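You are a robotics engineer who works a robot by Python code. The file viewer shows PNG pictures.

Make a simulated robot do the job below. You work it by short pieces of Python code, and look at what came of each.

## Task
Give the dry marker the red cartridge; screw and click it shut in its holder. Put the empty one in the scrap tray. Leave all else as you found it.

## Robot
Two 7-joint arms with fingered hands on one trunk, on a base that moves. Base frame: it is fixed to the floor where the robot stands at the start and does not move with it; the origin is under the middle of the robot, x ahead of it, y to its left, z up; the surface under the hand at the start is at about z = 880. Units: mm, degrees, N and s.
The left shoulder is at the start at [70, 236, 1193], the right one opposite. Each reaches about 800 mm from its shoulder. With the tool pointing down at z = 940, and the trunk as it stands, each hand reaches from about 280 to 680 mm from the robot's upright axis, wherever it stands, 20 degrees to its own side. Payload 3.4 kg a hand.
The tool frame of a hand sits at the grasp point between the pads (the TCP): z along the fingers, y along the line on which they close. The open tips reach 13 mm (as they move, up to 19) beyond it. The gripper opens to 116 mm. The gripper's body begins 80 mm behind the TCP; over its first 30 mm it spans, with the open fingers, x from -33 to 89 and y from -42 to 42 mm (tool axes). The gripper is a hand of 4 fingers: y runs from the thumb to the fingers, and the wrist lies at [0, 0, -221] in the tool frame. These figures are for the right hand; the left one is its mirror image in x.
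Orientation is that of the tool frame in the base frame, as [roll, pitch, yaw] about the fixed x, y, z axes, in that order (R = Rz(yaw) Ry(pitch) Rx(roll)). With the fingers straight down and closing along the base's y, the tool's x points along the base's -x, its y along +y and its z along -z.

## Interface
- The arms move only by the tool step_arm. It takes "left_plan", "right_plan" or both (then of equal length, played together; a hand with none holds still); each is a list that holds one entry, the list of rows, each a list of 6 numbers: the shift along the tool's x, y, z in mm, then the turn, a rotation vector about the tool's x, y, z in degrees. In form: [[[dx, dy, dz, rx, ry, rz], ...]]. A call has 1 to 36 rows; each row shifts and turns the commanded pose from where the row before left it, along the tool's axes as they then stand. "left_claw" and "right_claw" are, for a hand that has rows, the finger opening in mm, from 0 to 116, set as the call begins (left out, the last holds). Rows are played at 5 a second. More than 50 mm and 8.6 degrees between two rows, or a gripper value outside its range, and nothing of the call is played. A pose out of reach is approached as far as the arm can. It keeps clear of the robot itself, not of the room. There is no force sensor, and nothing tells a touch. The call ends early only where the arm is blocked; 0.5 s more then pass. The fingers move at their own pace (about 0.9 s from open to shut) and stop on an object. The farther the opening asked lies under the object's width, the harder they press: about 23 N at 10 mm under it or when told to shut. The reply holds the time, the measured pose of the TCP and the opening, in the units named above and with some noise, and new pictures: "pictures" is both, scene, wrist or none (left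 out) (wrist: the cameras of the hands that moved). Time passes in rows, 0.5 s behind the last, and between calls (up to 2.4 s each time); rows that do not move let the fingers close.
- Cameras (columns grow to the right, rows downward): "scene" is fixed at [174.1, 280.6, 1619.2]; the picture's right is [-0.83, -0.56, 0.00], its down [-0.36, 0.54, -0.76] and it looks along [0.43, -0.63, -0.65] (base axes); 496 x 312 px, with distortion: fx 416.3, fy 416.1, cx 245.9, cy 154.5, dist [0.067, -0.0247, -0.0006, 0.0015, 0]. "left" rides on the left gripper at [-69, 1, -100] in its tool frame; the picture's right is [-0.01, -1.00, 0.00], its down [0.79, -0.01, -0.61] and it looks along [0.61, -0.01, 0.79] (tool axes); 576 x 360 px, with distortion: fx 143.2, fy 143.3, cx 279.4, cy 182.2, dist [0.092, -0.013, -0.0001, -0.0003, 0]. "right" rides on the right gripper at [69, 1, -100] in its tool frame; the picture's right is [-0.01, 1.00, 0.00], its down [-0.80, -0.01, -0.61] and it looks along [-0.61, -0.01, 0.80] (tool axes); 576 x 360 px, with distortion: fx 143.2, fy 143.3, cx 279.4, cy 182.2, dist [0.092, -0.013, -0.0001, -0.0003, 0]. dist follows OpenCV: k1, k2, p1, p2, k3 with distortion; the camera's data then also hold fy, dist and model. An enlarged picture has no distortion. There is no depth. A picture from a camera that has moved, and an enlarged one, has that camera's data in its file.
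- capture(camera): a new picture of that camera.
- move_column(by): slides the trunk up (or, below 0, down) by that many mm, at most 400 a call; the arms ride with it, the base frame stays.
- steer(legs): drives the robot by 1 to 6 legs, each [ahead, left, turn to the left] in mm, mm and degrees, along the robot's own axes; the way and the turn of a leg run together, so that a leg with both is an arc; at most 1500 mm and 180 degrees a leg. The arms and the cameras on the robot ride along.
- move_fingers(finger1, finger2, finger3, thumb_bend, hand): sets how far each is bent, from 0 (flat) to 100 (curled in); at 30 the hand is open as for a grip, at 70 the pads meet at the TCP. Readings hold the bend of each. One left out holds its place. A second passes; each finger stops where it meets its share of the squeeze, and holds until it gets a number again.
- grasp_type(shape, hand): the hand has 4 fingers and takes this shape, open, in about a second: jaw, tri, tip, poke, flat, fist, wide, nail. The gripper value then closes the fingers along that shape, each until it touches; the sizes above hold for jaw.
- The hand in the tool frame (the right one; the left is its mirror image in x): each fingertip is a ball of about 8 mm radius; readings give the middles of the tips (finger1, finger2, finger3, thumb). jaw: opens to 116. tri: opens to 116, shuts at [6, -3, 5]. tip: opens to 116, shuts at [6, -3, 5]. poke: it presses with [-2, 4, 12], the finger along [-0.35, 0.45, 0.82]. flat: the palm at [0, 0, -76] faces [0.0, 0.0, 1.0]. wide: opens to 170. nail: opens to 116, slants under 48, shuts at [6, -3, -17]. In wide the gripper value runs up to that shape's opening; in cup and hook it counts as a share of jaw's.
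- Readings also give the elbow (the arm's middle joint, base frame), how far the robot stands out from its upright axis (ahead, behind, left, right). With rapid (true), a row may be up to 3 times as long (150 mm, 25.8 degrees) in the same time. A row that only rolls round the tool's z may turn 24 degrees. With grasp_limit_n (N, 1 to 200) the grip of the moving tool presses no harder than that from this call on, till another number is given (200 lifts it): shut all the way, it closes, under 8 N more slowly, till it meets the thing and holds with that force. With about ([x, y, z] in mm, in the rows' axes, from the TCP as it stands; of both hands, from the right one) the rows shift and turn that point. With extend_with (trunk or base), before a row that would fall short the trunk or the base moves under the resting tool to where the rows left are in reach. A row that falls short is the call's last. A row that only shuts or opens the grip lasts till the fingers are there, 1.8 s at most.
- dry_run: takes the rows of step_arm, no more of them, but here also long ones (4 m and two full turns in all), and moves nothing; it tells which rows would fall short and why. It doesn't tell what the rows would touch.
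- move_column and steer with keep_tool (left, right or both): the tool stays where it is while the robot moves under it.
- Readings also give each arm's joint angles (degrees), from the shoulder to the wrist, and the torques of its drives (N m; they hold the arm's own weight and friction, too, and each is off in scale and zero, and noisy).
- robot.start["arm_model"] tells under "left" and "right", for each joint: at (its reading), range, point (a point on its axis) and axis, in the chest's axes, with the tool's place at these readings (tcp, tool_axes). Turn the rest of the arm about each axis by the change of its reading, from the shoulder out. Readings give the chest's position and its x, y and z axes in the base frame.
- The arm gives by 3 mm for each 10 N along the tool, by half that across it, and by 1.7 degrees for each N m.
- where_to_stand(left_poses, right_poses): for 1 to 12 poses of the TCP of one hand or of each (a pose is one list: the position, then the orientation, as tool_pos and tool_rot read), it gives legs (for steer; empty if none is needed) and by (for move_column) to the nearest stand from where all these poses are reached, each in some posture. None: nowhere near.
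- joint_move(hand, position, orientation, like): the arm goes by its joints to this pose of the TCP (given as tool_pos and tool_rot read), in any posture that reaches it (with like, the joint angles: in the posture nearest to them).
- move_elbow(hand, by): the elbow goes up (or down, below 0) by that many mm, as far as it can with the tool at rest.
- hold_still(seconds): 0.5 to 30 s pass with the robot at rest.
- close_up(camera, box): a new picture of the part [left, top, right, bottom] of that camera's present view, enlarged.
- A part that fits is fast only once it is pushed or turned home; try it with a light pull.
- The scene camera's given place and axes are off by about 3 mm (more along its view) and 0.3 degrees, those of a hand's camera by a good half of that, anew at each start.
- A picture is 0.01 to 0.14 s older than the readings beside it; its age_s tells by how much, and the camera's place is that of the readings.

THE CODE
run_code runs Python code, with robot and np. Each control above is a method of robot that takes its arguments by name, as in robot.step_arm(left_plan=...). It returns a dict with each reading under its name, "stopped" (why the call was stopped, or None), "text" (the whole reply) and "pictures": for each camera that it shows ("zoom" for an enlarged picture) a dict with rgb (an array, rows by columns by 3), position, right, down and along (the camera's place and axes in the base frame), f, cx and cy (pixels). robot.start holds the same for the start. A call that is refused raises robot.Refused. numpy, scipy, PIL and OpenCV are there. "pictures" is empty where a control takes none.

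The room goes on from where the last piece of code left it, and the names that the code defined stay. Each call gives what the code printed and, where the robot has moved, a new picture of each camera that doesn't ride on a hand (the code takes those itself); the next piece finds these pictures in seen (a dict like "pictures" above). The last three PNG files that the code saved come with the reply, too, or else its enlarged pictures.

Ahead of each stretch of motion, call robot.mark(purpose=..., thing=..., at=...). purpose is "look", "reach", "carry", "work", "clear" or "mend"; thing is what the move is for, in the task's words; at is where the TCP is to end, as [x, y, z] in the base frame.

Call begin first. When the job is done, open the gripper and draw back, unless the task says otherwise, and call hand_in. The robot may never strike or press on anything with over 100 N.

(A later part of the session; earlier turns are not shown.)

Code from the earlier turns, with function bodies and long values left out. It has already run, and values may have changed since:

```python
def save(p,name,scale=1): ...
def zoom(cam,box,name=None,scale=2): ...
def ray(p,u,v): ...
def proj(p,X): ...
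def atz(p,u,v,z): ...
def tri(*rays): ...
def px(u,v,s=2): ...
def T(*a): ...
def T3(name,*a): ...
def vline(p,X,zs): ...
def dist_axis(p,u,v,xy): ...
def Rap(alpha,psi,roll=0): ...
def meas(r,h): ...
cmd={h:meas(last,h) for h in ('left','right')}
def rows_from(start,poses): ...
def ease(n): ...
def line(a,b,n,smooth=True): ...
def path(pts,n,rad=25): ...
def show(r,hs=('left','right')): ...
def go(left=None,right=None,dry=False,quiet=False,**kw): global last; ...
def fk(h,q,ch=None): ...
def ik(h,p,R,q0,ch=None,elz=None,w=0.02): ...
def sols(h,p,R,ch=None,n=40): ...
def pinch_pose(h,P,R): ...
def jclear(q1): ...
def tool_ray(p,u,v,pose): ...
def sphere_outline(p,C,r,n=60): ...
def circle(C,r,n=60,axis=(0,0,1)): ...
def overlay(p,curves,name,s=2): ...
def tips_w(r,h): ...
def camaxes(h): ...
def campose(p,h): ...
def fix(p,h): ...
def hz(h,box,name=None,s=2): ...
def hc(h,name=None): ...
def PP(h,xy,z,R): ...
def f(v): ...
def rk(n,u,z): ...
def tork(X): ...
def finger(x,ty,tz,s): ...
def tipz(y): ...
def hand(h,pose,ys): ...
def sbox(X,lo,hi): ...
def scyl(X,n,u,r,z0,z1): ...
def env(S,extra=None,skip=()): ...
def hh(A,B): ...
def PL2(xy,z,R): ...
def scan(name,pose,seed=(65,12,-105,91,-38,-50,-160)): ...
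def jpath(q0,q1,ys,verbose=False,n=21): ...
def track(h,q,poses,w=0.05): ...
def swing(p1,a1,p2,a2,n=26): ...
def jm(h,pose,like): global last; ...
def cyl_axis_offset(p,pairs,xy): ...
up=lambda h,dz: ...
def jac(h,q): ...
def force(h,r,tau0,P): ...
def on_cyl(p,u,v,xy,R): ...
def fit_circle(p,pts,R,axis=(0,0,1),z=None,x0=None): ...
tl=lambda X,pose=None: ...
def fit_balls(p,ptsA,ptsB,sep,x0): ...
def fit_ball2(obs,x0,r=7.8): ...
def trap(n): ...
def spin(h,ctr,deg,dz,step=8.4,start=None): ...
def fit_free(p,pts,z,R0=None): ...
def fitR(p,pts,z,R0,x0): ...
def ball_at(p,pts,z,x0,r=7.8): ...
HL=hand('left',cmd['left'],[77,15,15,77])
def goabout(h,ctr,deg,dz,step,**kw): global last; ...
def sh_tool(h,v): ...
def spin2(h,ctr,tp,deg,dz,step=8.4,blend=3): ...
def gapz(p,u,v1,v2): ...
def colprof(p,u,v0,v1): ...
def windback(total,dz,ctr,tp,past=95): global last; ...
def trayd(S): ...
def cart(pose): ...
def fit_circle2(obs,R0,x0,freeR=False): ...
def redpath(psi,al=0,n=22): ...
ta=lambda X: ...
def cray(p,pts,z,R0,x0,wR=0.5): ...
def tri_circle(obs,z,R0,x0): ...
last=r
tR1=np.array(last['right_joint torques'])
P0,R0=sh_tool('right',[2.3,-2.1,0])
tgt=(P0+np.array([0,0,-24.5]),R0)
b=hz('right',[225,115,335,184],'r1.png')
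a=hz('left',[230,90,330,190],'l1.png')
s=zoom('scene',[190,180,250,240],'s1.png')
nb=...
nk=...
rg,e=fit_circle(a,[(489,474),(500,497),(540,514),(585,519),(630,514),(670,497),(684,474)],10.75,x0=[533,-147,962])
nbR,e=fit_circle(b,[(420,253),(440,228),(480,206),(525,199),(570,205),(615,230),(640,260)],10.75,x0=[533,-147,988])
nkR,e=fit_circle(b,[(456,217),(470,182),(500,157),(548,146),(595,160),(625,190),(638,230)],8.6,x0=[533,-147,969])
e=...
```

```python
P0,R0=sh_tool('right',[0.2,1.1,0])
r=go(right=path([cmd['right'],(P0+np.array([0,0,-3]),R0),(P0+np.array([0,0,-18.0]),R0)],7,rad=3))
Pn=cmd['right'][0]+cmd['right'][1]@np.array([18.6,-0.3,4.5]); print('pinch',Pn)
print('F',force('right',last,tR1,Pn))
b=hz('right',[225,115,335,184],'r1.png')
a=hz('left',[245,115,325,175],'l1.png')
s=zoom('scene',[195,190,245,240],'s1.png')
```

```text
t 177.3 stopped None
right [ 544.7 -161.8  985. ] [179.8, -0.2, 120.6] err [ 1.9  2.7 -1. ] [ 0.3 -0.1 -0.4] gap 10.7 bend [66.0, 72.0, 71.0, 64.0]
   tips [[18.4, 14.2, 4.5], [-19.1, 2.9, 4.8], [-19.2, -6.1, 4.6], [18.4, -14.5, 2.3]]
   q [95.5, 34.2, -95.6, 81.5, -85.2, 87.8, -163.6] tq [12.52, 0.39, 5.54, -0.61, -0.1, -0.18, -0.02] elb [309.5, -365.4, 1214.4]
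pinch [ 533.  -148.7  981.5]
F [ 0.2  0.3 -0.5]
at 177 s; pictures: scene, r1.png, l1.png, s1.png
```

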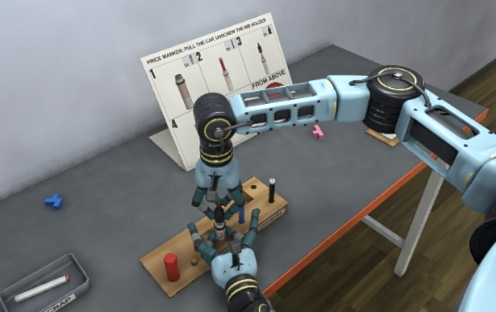

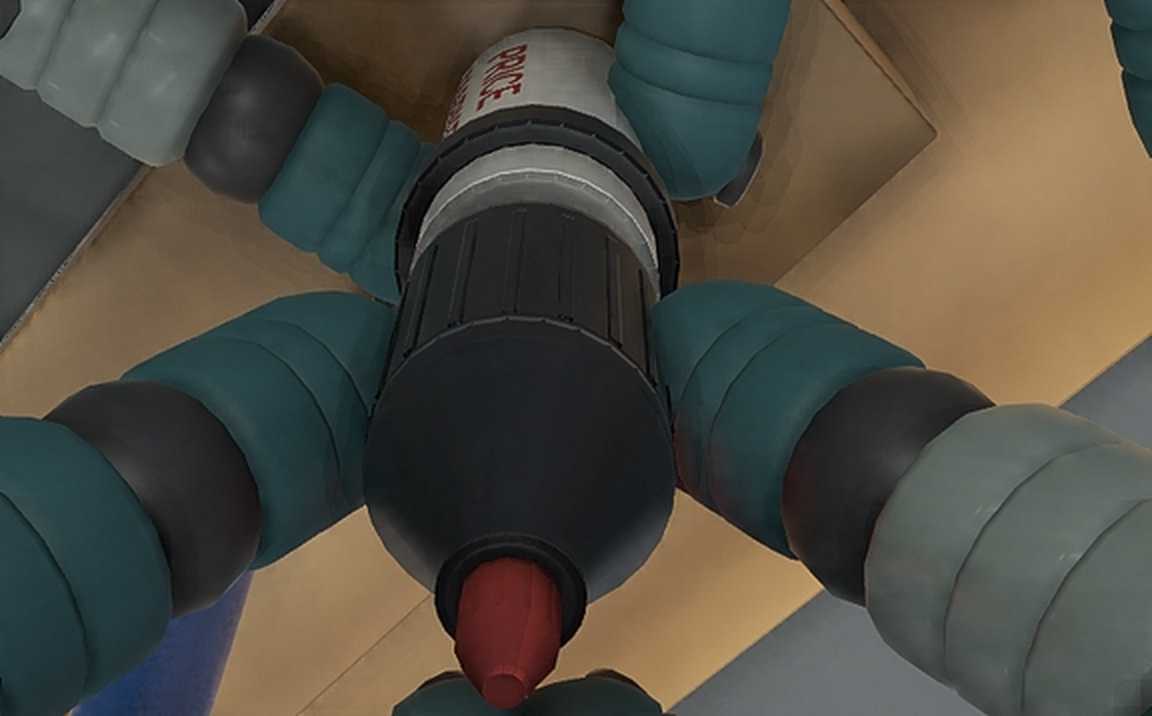

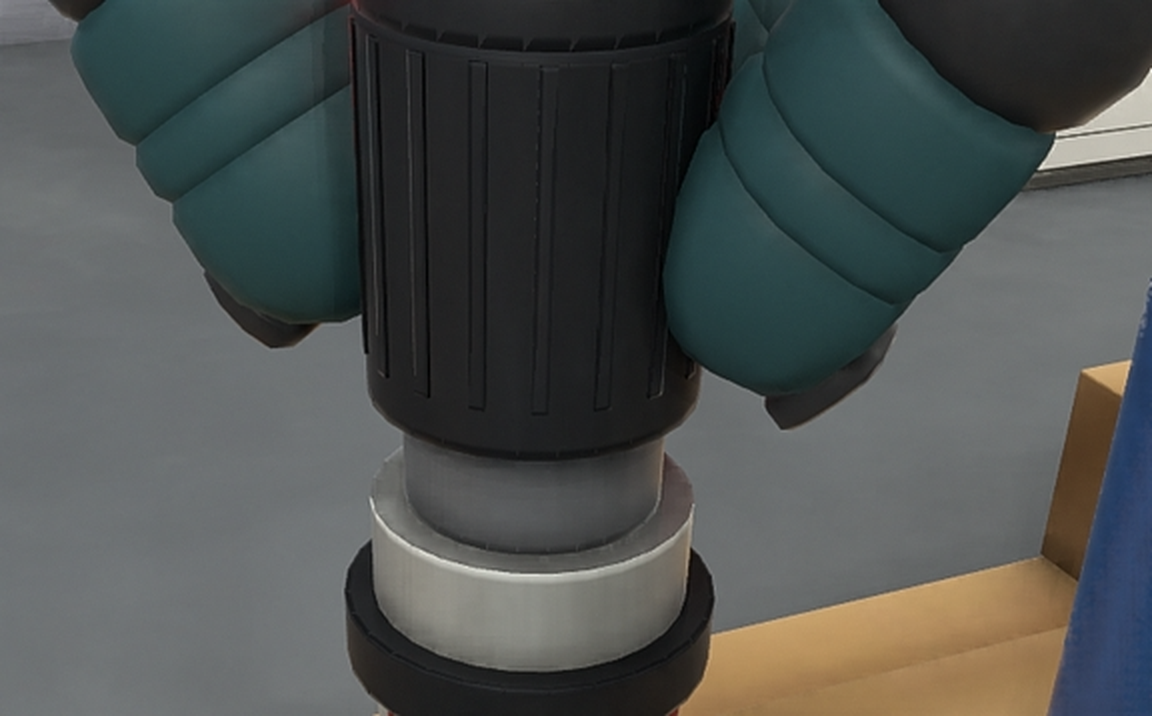

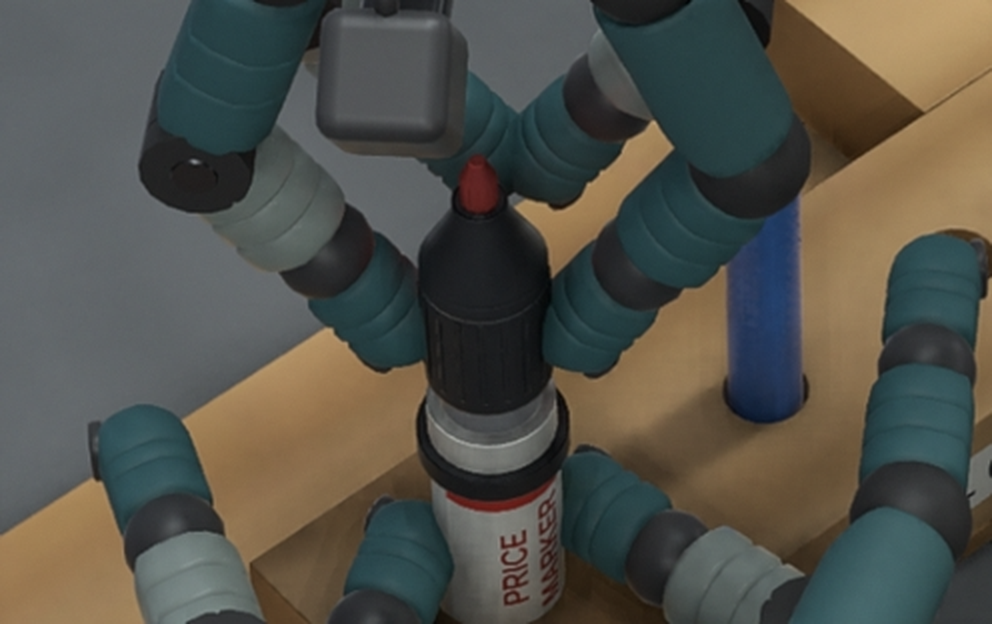

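```python
AX=np.array([533.4,-149.1])
st=cmd['right']
ps=spin2('right',AX,(18.6,-0.3),-328,-2.3,step=9.5,blend=6)
ps=[(p+np.array([0,0,-0.9*min(1,(i+1)/3)]),Q) for i,(p,Q) in enumerate(ps)]
print(len(ps),'clear',min(min(env(hand('right',q,[14.5,5,5,14.5])).values()) for q in ps),min(hh(hand('right',q,[14.5,5,5,14.5]),HL) for q in ps))
go(right=ps,dry=True)
```

```text
36 clear 6.9 16.7
right_plan 36 max step 3.0 9.4
every row is in reach
right fingertips at the last pose, as now bent (base frame): [[540.0, -136.0, 978.0], [569.0, -163.0, 978.0], [565.0, -171.0, 978.0], [528.0, -162.0, 979.0]]
at 177 s; pictures: scene
```

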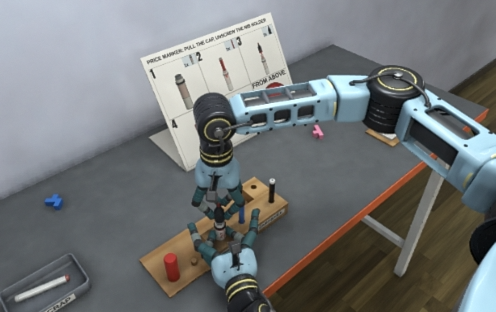

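```python
a0=a
robot.mark(purpose='work',thing='nib holder',at=[float(x) for x in ps[-1][0]])
r=go(right=ps,rapid=True)
Pn=cmd['right'][0]+cmd['right'][1]@np.array([18.6,-0.3,4.5]); print('pinch',Pn)
print(r['left_fingertips'],r['left_joint torques'])
b=hz('right',[225,115,335,184],'r1.png')
a=hz('left',[245,115,325,175],'l1.png')
s=zoom('scene',[195,190,245,240],'s1.png')
```

```text
t 185.0 stopped None
right [ 550.2 -156.7  981.1] [179.7, -0.2, 152.6] err [ 0.1  0.6 -1.7] [ 0.4  0.  -0.4] gap 10.7 bend [66.0, 72.0, 71.0, 64.0]
   tips [[18.4, 14.2, 4.5], [-19.1, 2.9, 4.8], [-19.2, -6.1, 4.6], [18.4, -14.5, 2.3]]
   q [105.0, 30.0, -110.1, 78.3, -74.4, 80.5, 162.2] tq [11.16, 0.5, 3.57, -1.57, -0.17, 0.39, -0.04] elb [313.5, -347.5, 1246.7]
pinch [ 533.4 -149.1  978.3]
[[-18.6, 56.2, 5.7], [18.6, 15.0, 4.0], [18.4, -15.3, 3.4], [-18.7, -76.9, 0.1]] [10.03, 1.43, 3.71, -2.21, -0.28, -1.04, 0.0]
at 185 s; pictures: scene, r1.png, l1.png, s1.png
```

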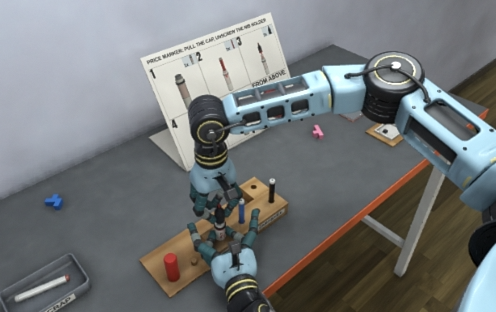

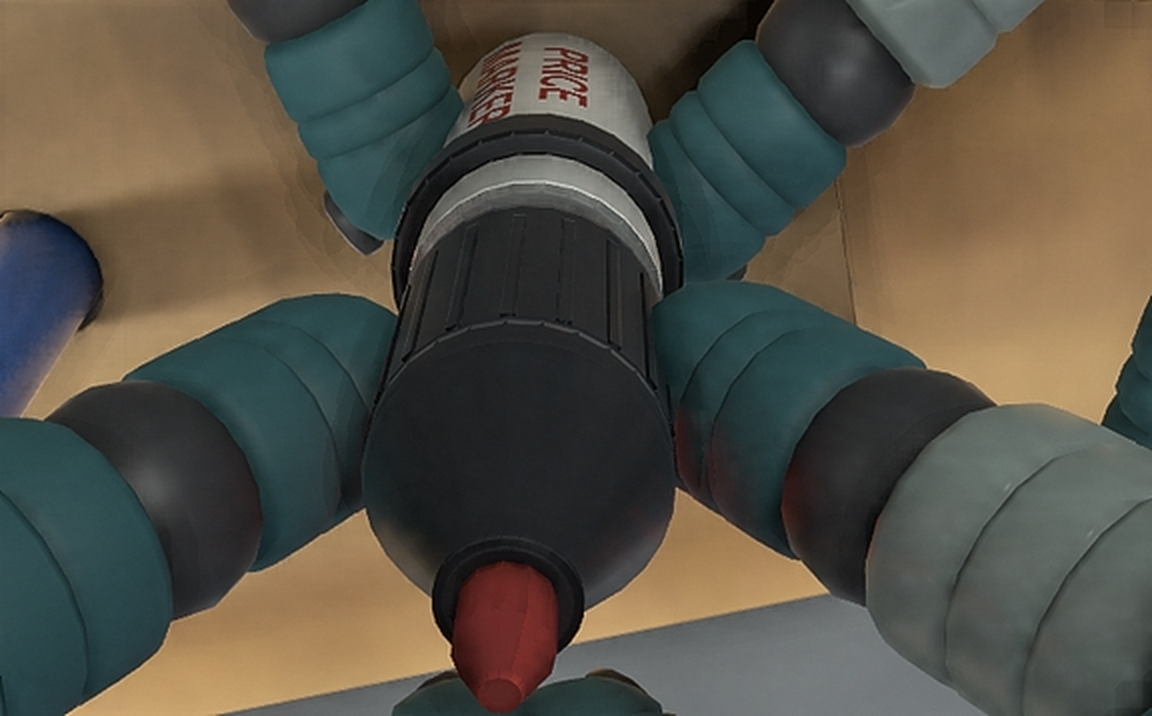

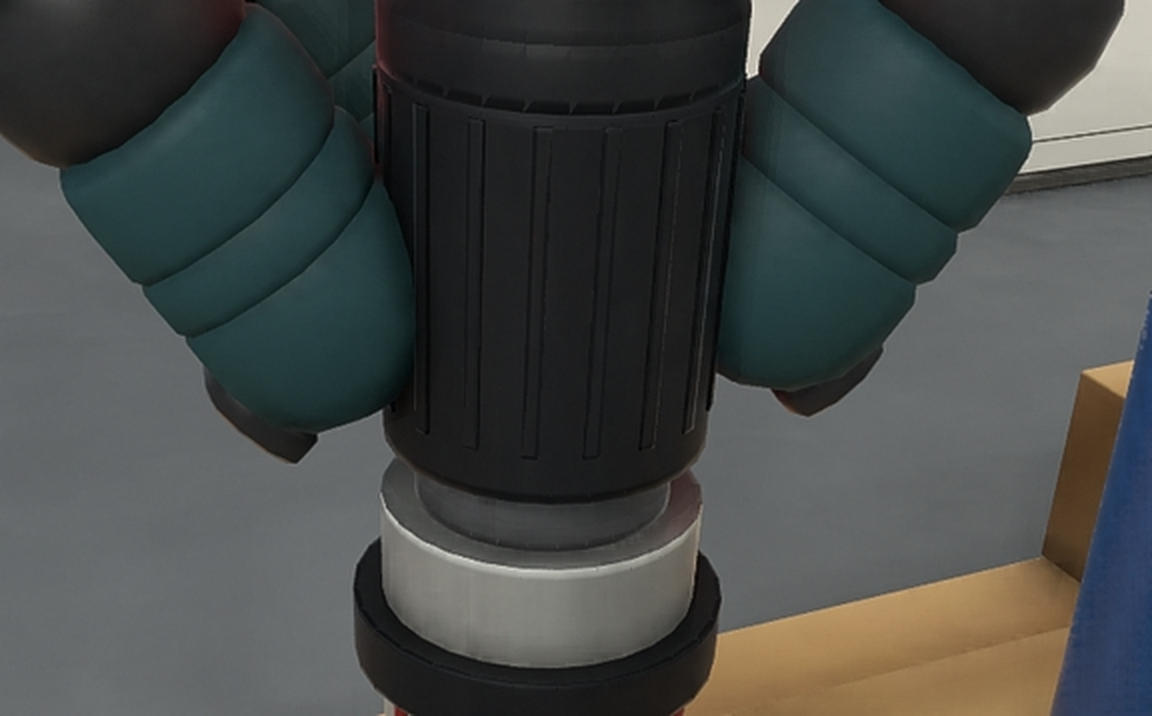

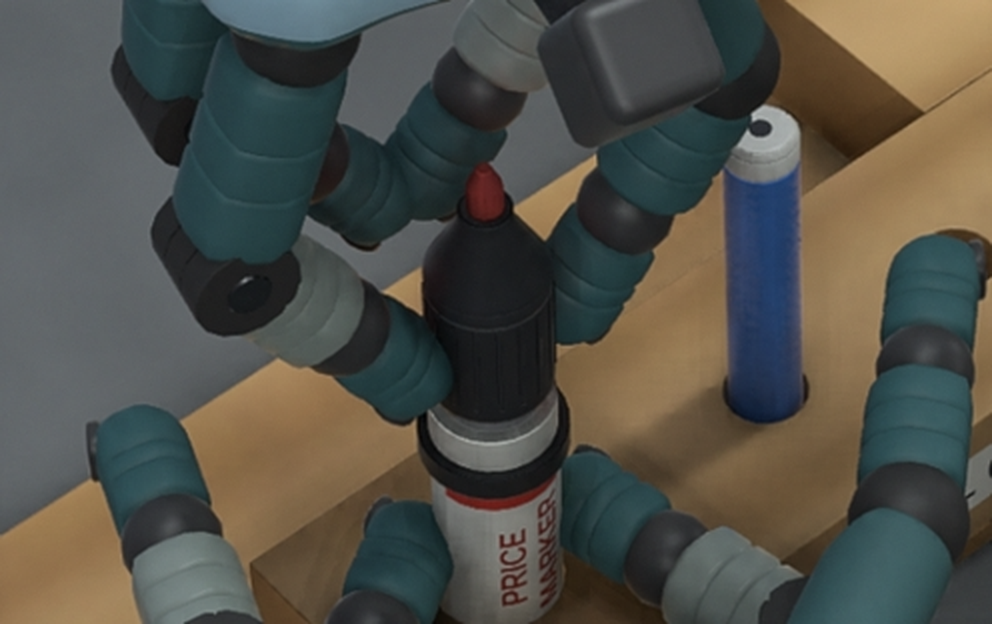

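```python
for y in (5,21.5,23,24.5):
    print(y,[(psi,round(min(env(hand('right',PP('right',AX,978,Rap(90,psi)),[24.5,y,y,24.5])).values()),1)) for psi in (190,200,210,220,240,256,280,290,295,301,305)])
for z in (985,990,994):
    print(z,[(psi,round(min(env(hand('right',PP('right',AX,z,Rap(90,psi)),[24.5]*4)).values()),1)) for psi in (190,200,210,220,230,240,256,270,280,290,295,301,305)])
print(robot.start['arm_model']['right'])
```

```text
5 [(190, 18.3), (200, 18.9), (210, 13.7), (220, 10.0), (240, 6.1), (256, 7.5), (280, 6.4), (290, 7.6), (295, 9.3), (301, 11.2), (305, 12.7)]
21.5 [(190, 16.6), (200, 9.4), (210, 4.1), (220, 0.2), (240, 4.4), (256, 14.2), (280, 3.3), (290, -0.0), (295, -0.2), (301, 1.4), (305, 3.2)]
23 [(190, 15.7), (200, 8.5), (210, 3.2), (220, -0.7), (240, 4.6), (256, 15.2), (280, 3.3), (290, -0.4), (295, -1.0), (301, 0.2), (305, 2.0)]
24.5 [(190, 14.8), (200, 7.6), (210, 1.9), (220, -1.6), (240, 5.0), (256, 16.2), (280, 3.4), (290, -0.7), (295, -1.6), (301, -0.8), (305, 0.7)]
985 [(190, 18.5), (200, 11.4), (210, 5.9), (220, 1.8), (230, 1.4), (240, 5.5), (256, 16.5), (270, 10.1), (280, 4.0), (290, 1.0), (295, 1.3), (301, 3.2), (305, 5.0)]
990 [(190, 20.8), (200, 14.4), (210, 8.4), (220, 4.5), (230, 4.2), (240, 7.5), (256, 17.7), (270, 11.7), (280, 6.3), (290, 3.9), (295, 4.1), (301, 5.6), (305, 7.2)]
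994 [(190, 23.1), (200, 16.4), (210, 10.7), (220, 7.4), (230, 7.2), (240, 10.0), (256, 19.3), (270, 13.7), (280, 8.9), (290, 6.9), (295, 7.1), (301, 8.3), (305, 9.8)]
{'at': [-8.75, 114.22, 14.71, 107.32, -65.74, 87.47, 111.86], 'range': [[-66.0, 170.0], [-23.0, 147.0], [-147.0, 147.0], [2.0, 144.0], [-164.0, 164.0], [-115.0, 115.0], [-172.0, 172.0]], 'point': [[66.9, -167.7, 0.5], [66.9, -234.6, 0.6], [72.0, -309.4, 33.9], [112.1, -480.9, 114.2], [212.4, -469.0, 122.1], [403.9, -392.4, 113.7], [404.1, -392.5, 58.7]], 'axis': [[0.0, -1.0, 0.0012], [-0.9887, 0.0002, 0.1497], [0.0614, -0.9115, 0.4067], [-0.1191, 0.3978, 0.9097], [0.9278, 0.3709, -0.0408], [-0.3713, 0.9285, -0.003], [0.0043, -0.0015, -1.0]], 'slides': [False, False, False, False, False, False, False], 'tcp': [404.8, -392.8, -107.8], 'tool_axes': [[-1.0, 0.001, -0.0043], [0.001, 1.0, -0.0015], [0.0043, -0.0015, -1.0]]}
at 185 s; pictures: none, as the robot has not moved
```

```python
def psi_of(R): return np.degrees(np.arctan2(-R[1,0],-R[0,0]))
def wind_ccw(ctr,psi0,psi1,z1,ztop=994,step=14):
    tot=psi1-psi0; ps=spin2('right',ctr,(18.8,0),tot,0,step=step)
    z0=cmd['right'][0][2]-4.5; ang=psi0+np.degrees(np.unwrap([0]+[np.arctan2((Q@cmd['right'][1].T)[1,0],(Q@cmd['right'][1].T)[0,0]) for p,Q in ps]))[1:]
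    out=[cmd['right']]
    for (p,Q),an in zip(ps,ang):
        t=np.clip((an-110)/(212-110),0,1); t=t*t*(3-2*t)
        out.append((np.r_[p[:2],z0+(ztop-z0)*t+4.5],Q))
    p,Q=out[-1]
    for t in (0.3,0.75,1): out.append((np.r_[p[:2],ztop+(z1-ztop)*t+4.5],Q))
    return out
print(psi_of(cmd['right'][1]))
W=wind_ccw(AX,-27,304,982.5)
print(len(W),[min(env(hand('right',q,[22.5]*4)).values()) for q in W],min(hh(hand('right',q,[22.5]*4),HL) for q in W))
go(right=W,dry=True)
```

```text
-27.000000000000004
29 [18.2, 16.6, 15.9, 18.6, 23.8, 30.4, 37.0, 43.2, 48.5, 44.9, 39.1, 32.7, 26.3, 21.9, 20.3, 21.9, 25.1, 17.4, 10.4, 7.6, 10.6, 18.0, 13.3, 8.2, 8.5, 10.8, 8.7, 6.1, 4.2] 12.5
right_plan 29 max step 5.5 13.8
every row is in reach
right fingertips at the last pose, as now bent (base frame): [[546.0, -141.0, 982.0], [558.0, -178.0, 982.0], [550.0, -183.0, 982.0], [522.0, -158.0, 983.0]]
at 185 s; pictures: scene
```

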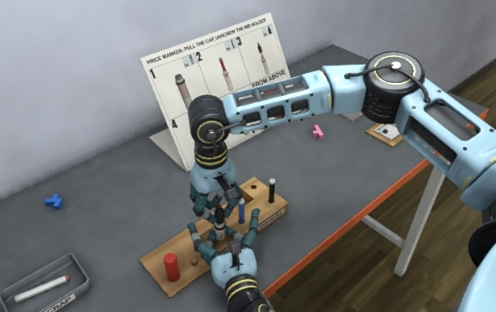

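```python
robot.mark(purpose='reach',thing='nib holder',at=[float(x) for x in W[-1][0]])
r=go(right=W,rapid=True,right_claw=30)
b=hz('right',[225,115,335,184],'r1.png')
a=hz('left',[245,115,325,175],'l1.png')
s=zoom('scene',[195,185,255,240],'s1.png')
```

```text
t 191.9 stopped None
right [ 544.8 -165.2  984.7] [-179.9, -0.1, 124.0] err [ 0.9 -0.5 -2.3] [0.  0.1 0. ] gap 29.4 bend [60.0, 60.0, 60.0, 60.0]
   tips [[18.9, 22.7, 4.2], [-19.1, 23.6, 4.5], [-19.0, -23.2, 5.1], [18.5, -22.8, 5.0]]
   q [96.5, 33.8, -96.6, 80.8, -84.3, 87.9, -167.4] tq [12.58, -0.16, 5.44, -1.21, -0.11, -0.16, -0.04] elb [313.3, -365.3, 1215.1]
at 192 s; pictures: scene, r1.png, l1.png, s1.png
```

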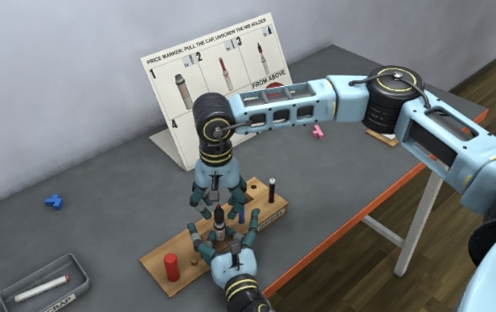

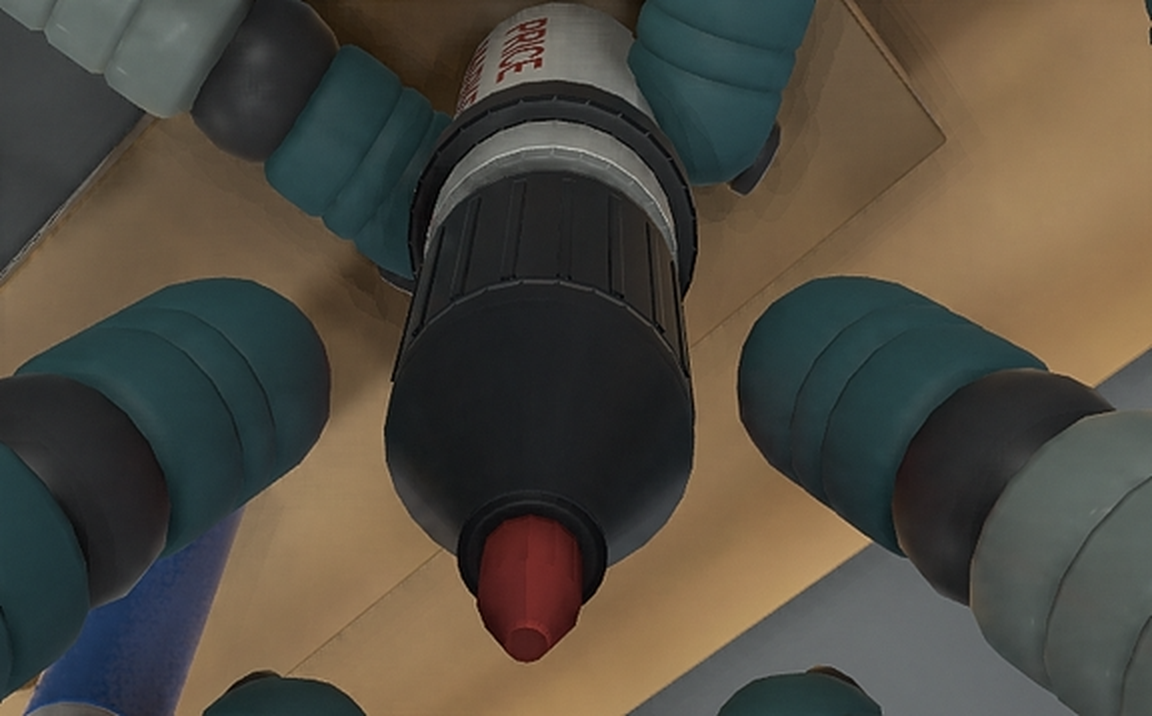

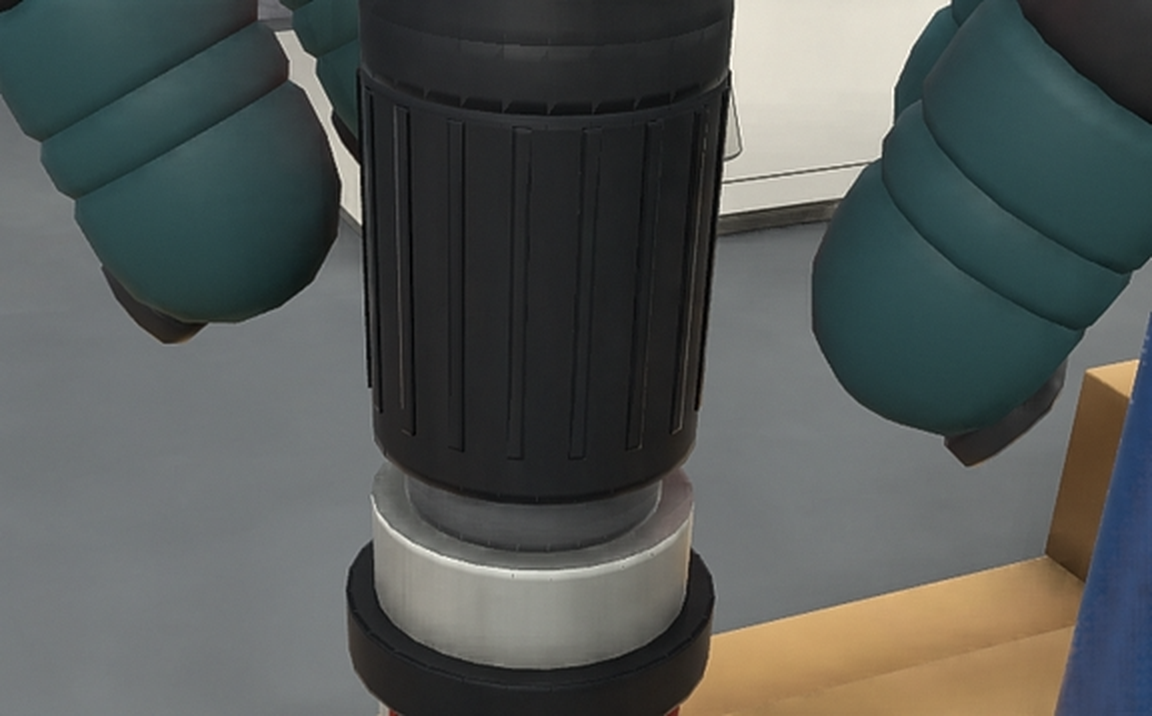

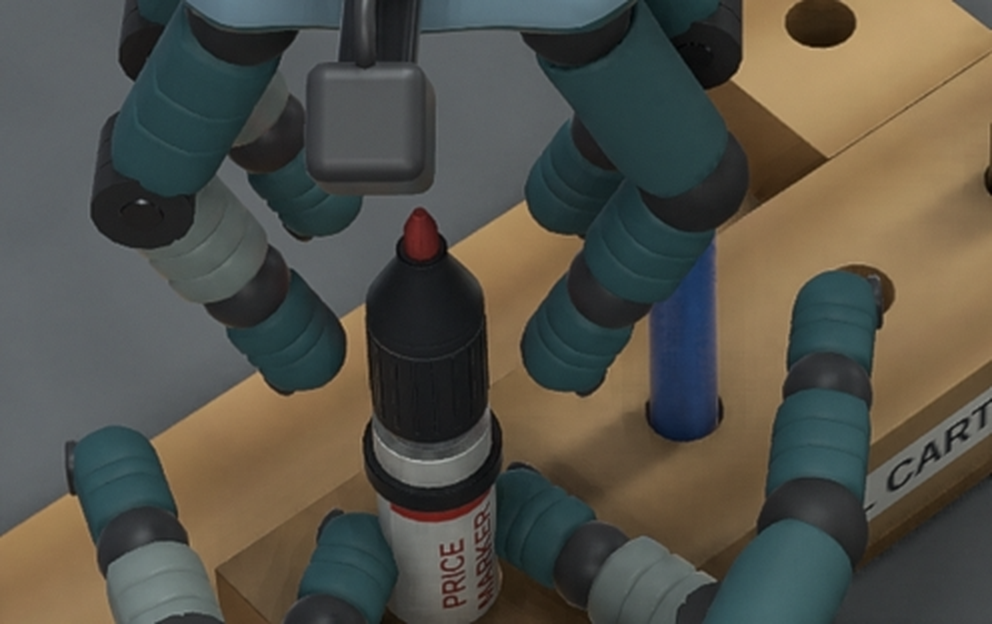

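```python
c,e=fit_circle(b,[(385,432),(390,470),(410,510),(440,541),(640,543),(675,505),(692,460),(694,425)],10.75,x0=[533,-148,993]); print('cone foot',tl(c,b['tool']),e)
c,e=fit_circle(b,[(428,238),(450,207),(490,179),(540,168),(590,174),(640,208),(672,250)],10.75,x0=[533,-148,966]); print('bottom',tl(c,b['tool']),e)
c,e=fit_circle(b,[(420,330),(460,297),(500,284),(545,280),(590,288),(630,308),(665,340)],10.6,x0=[533,-148,990]); print('groove',tl(c,b['tool']),e)
c,e=fit_circle(b,[(409,200),(425,145),(470,100),(550,80),(630,105),(680,160),(698,225),(690,285)],12.9,x0=[533,-148,955]); print('ring',tl(c,b['tool']),e)
```

```text
cone foot [20.7  0.6 -8.7] 0.03
bottom [21.6  0.9 13.9] 0.17
groove [22.   0.6 -8.7] 0.08
ring [22.5  1.1 26.3] 0.33
at 192 s; pictures: none, as the robot has not moved
```

```python
robot.mark(purpose='work',thing='nib holder',at=[550.,-156.,983.])
G=sh_tool('right',[2.1,0.8,1.0])
r=go(right=line(cmd['right'],G,2)+[G]*5,right_claw=0)
b=hz('right',[225,115,335,184],'r1.png')
c,e=fit_circle(b,[(385,432),(390,470)],10.75,x0=[533,-148,993])
print(cmd['right'][0]+cmd['right'][1]@np.array([18.8,-0.2,4.5]))
```

```text
t 194.4 stopped None
right [ 544.2 -162.9  982.6] [-179.9, 0.0, 124.0] err [ 0.8 -0.4 -3.4] [-0.1  0.1 -0. ] gap 9.4 bend [65.0, 72.0, 71.0, 65.0]
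   tips [[18.6, 15.8, 3.9], [-18.6, 4.2, 4.4], [-18.7, -5.8, 4.3], [18.8, -13.8, 3.6]]
   q [96.4, 33.6, -96.6, 80.9, -84.4, 87.8, -167.1] tq [14.27, -0.57, 6.29, -1.16, 0.03, -0.12, -0.01] elb [312.6, -362.3, 1215.2]
[ 532.7 -147.   981.5]
at 194 s; pictures: scene, r1.png
```

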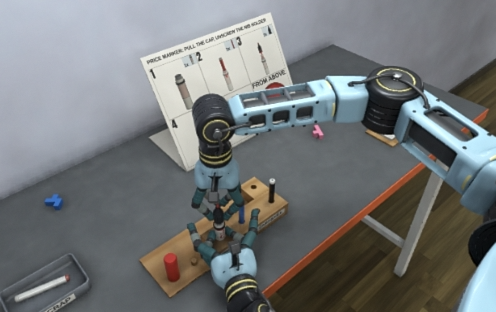

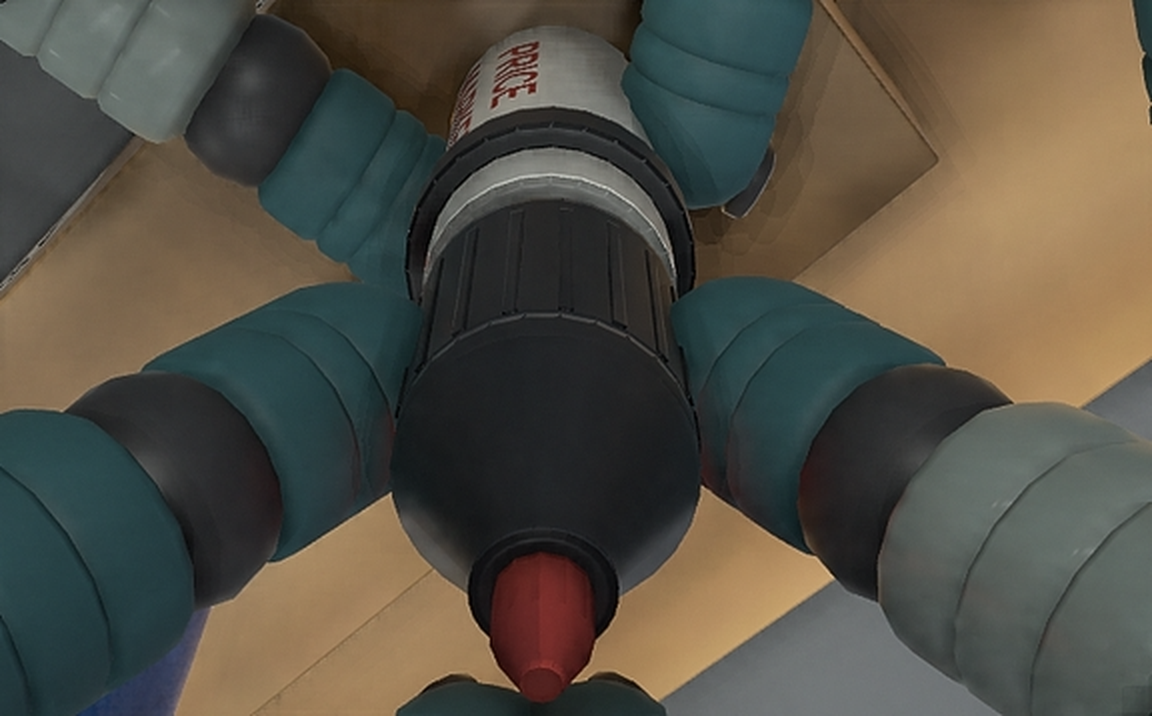

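```python
AX=np.array([533.6,-147.8])
ps=spin2('right',AX,(18.9,0.9),-335,-2.6,step=9.6,blend=6)
print(len(ps),'clear',min(min(env(hand('right',q,[15.5,5,5,14.5])).values()) for q in ps),min(hh(hand('right',q,[15.5,5,5,14.5]),HL) for q in ps))
robot.mark(purpose='work',thing='nib holder',at=[float(x) for x in ps[-1][0]])
r=go(right=ps,rapid=True)
print(r['left_fingertips'],r['left_joint torques'])
b=hz('right',[225,115,335,184],'r1.png')
a=hz('left',[245,115,325,175],'l1.png')
s=zoom('scene',[195,190,245,240],'s1.png')
```

```text
36 clear 8.4 17.1
t 202.2 stopped None
right [ 549.2 -157.6  981.1] [179.7, -0.1, 148.9] err [-0.1  0.7 -2.3] [ 0.3 -0.1 -0.1] gap 9.5 bend [65.0, 72.0, 71.0, 65.0]
   tips [[18.6, 14.9, 3.4], [-18.6, 4.2, 4.4], [-18.7, -5.8, 4.3], [18.2, -14.7, 3.7]]
   q [104.0, 30.7, -109.0, 79.2, -75.8, 80.7, 166.5] tq [13.74, 0.49, 5.32, -1.58, -0.07, 0.05, -0.01] elb [313.8, -353.0, 1242.2]
[[-18.6, 56.2, 5.7], [18.6, 15.0, 4.0], [18.4, -15.3, 3.4], [-18.7, -76.9, 0.1]] [9.57, -0.36, 3.87, -1.68, -0.4, -0.65, 0.02]
at 202 s; pictures: scene, r1.png, l1.png, s1.png
```

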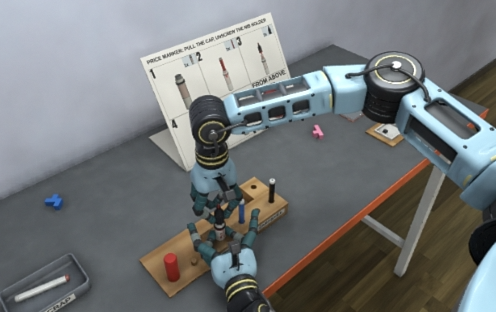

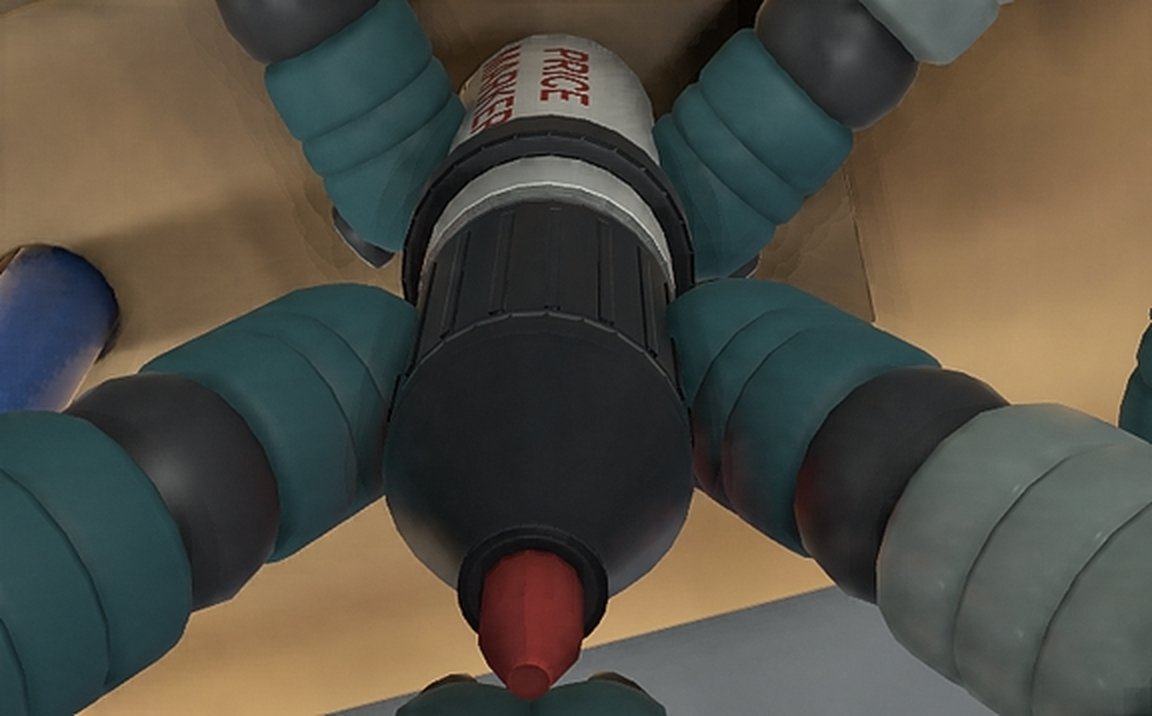

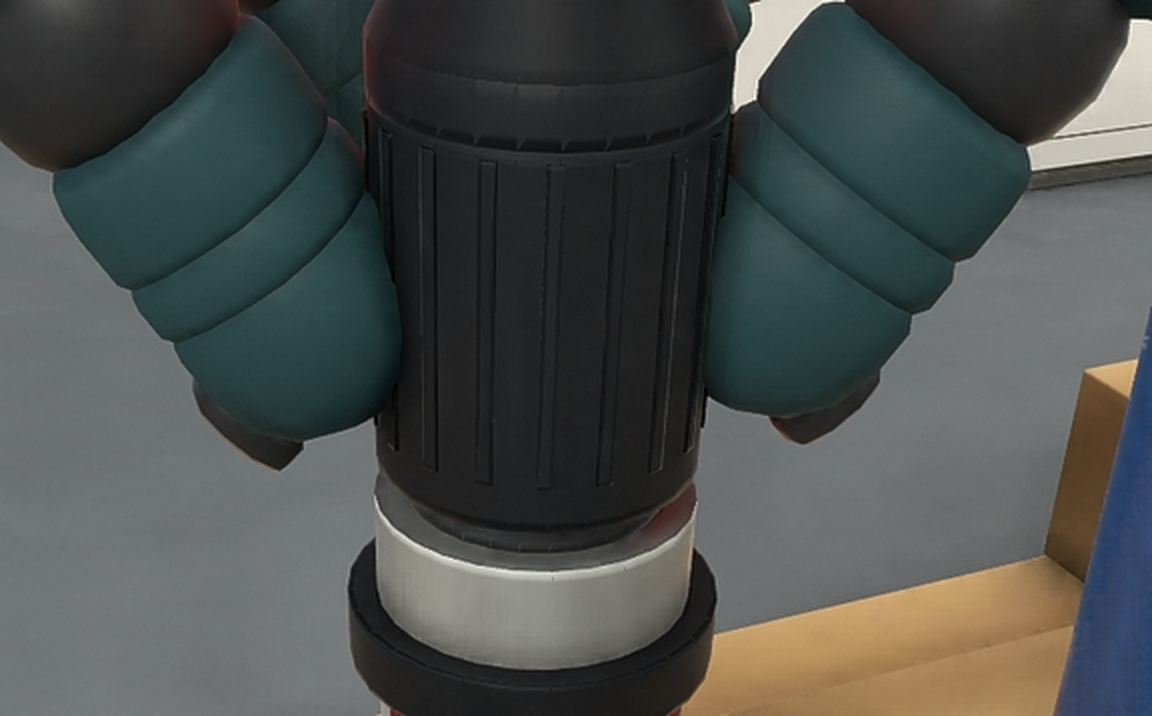

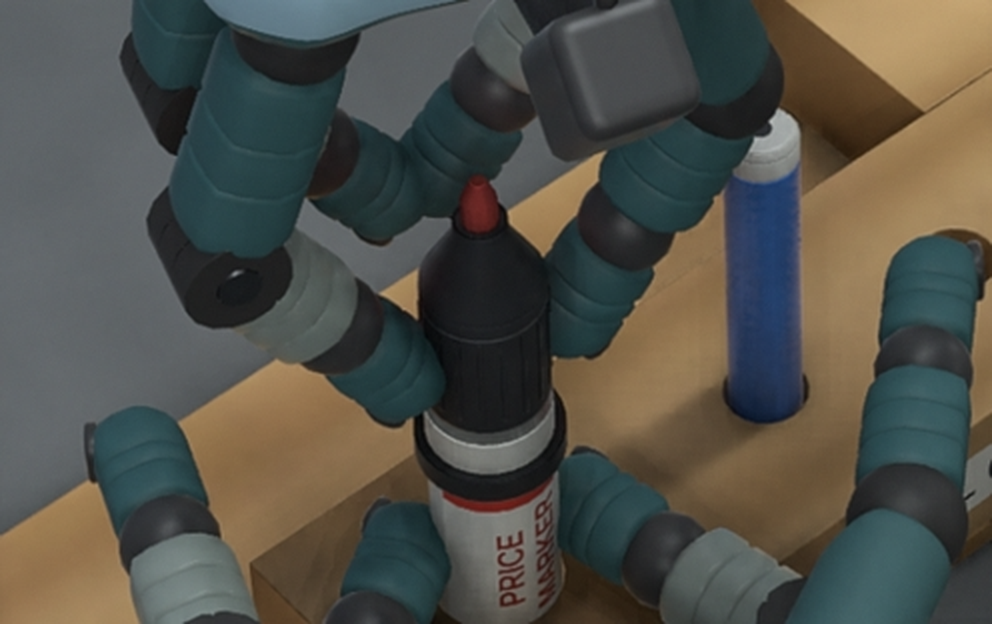

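```python
def dryrows(ps):
    r=robot.dry_run(right_plan=[rows_from(cmd['right'],ps)]); print(r['text'][:700]); return r
dryrows(spin('right',AX,-40,0,step=5))
dryrows(spin('right',AX,380,0,step=14))
```

```text
right hand would fall short: row 5, 6, 7, 8 (row 5: joint 3, 7 at its end (1 is at the shoulder); short by 2.0 mm and 3.0 degrees; another posture of the arm reaches the last pose; with extend_with the robot looks for a place from which the rows are in reach)
right fingertips at the last pose, as now bent (base frame): [[547.0, -142.0, 977.0], [549.0, -182.0, 977.0], [540.0, -185.0, 977.0], [520.0, -152.0, 977.0]]
right hand would fall short: row 26, 27, 28, 29 (row 26: joint 7 at its end (1 is at the shoulder); short by 2.0 mm and 6.0 degrees; another posture of the arm reaches the last pose; with extend_with the robot looks for a place from which the rows are in reach)
right fingertips at the last pose, as now bent (base frame): [[537.0, -133.0, 977.0], [572.0, -152.0, 977.0], [570.0, -161.0, 977.0], [532.0, -162.0, 977.0]]
at 202 s; pictures: scene
```

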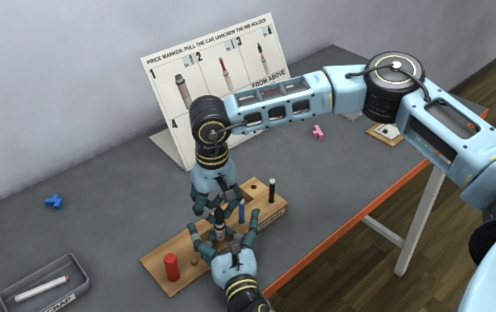

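```python
W=[cmd['right']]+spin2('right',AX+np.array([-0.4,0.5]),(18.8,0),225,0,step=14)
print(len(W),min(min(env(hand('right',q,[23]*4)).values()) for q in W),min(hh(hand('right',q,[23]*4),HL) for q in W))
robot.mark(purpose='reach',thing='nib holder',at=[float(x) for x in W[-1][0]])
r=go(right=W,rapid=True,right_claw=30)
b=hz('right',[225,115,335,184],'r1.png')
a=hz('left',[245,115,325,175],'l1.png')
```

```text
19 14.3 10.6
t 207.4 stopped None
right [ 515.9 -150.8  980.4] [-179.9, 0.2, 14.0] err [ 0.9  1.  -3. ] [ 0.   0.2 -0. ] gap 30.4 bend [60.0, 60.0, 60.0, 59.0]
   tips [[18.9, 24.0, 5.2], [-18.8, 23.1, 4.4], [-18.4, -22.3, 4.6], [18.0, -22.8, 3.3]]
   q [98.7, 36.0, -99.8, 89.7, -82.9, 85.4, -51.2] tq [12.72, 0.36, 5.96, -0.96, -0.07, -0.07, -0.06] elb [302.9, -374.8, 1225.0]
at 207 s; pictures: scene, r1.png, l1.png
```

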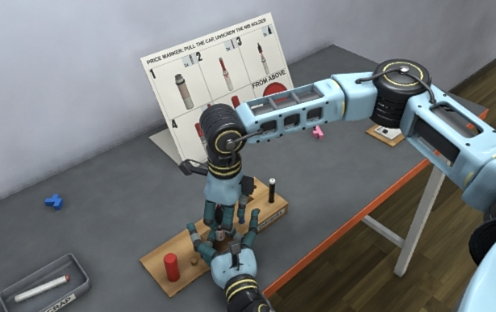

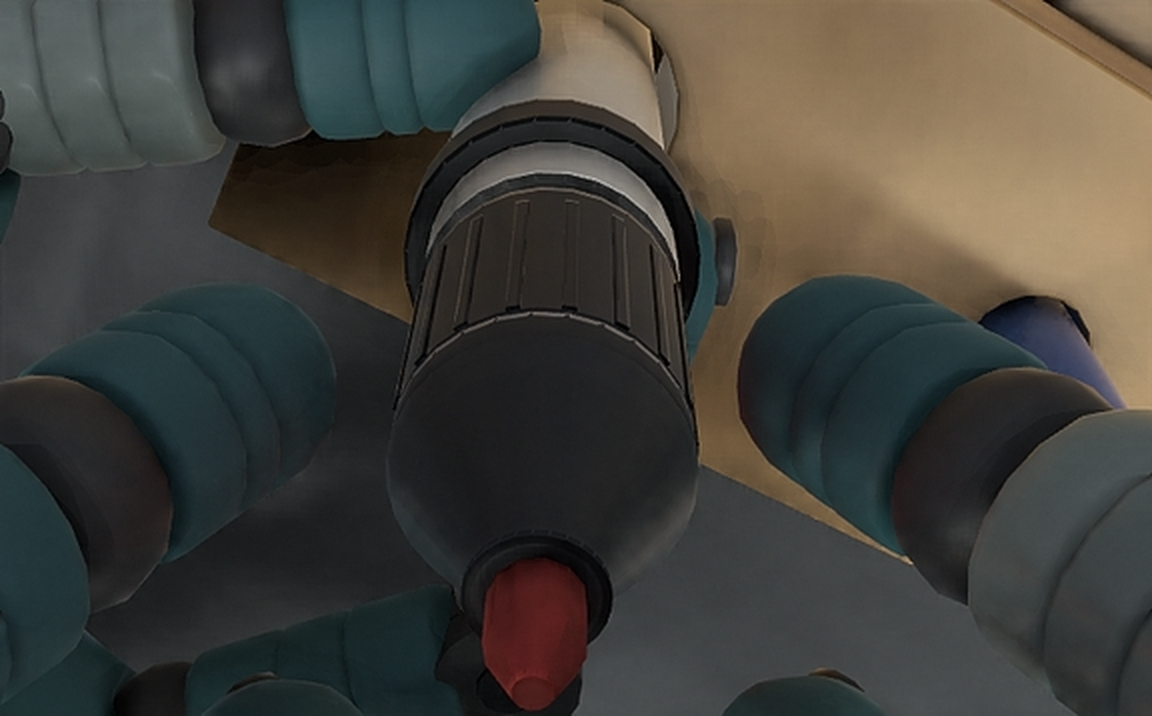

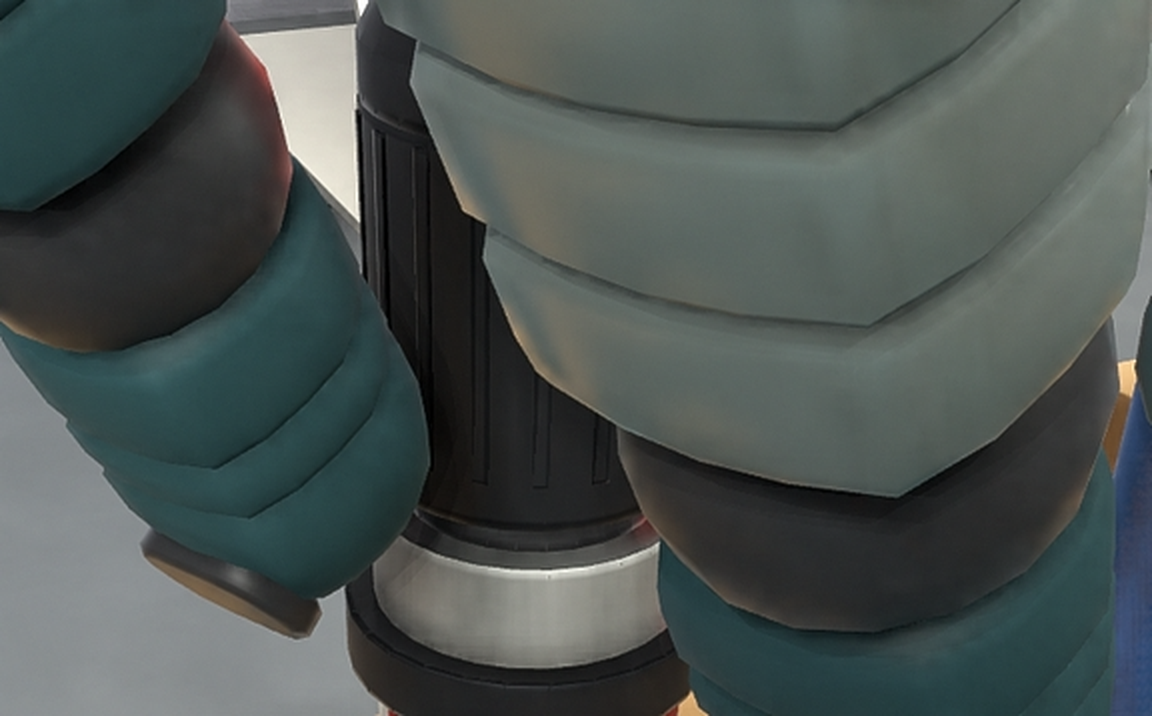

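```python
robot.mark(purpose='work',thing='nib holder',at=[549.,-157.,981.])
G=sh_tool('right',[0.4,0.7,0.0])
ps=spin('right',AX+np.array([-0.4,0.3]),-225,-1.7,step=8.4,start=G)
rows=[G]*6+ps; print(len(rows))
r=go(right=rows,right_claw=0)
print(r['left_fingertips'],r['left_joint torques'])
b=hz('right',[225,115,335,184],'r1.png')
a=hz('left',[245,115,325,175],'l1.png')
```

```text
34
t 215.2 stopped None
right [ 549.9 -155.3  979.6] [180.0, -0.1, 149.1] err [ 0.7  1.2 -2.1] [0.1 0.1 0.1] gap 10.5 bend [65.0, 72.0, 71.0, 65.0]
   tips [[18.9, 15.5, 4.1], [-19.6, 4.2, 3.6], [-18.4, -5.7, 4.2], [19.1, -13.9, 4.3]]
   q [104.3, 29.8, -110.2, 78.5, -75.1, 80.1, 166.1] tq [12.85, -0.3, 4.92, -1.46, 0.03, -0.39, 0.03] elb [313.5, -349.4, 1246.4]
[[-19.5, 57.9, 6.3], [18.6, 15.0, 4.0], [18.4, -15.3, 3.4], [-18.7, -76.9, 0.1]] [9.36, -2.1, 3.71, -0.83, -0.77, -0.19, 0.03]
at 215 s; pictures: scene, r1.png, l1.png
```

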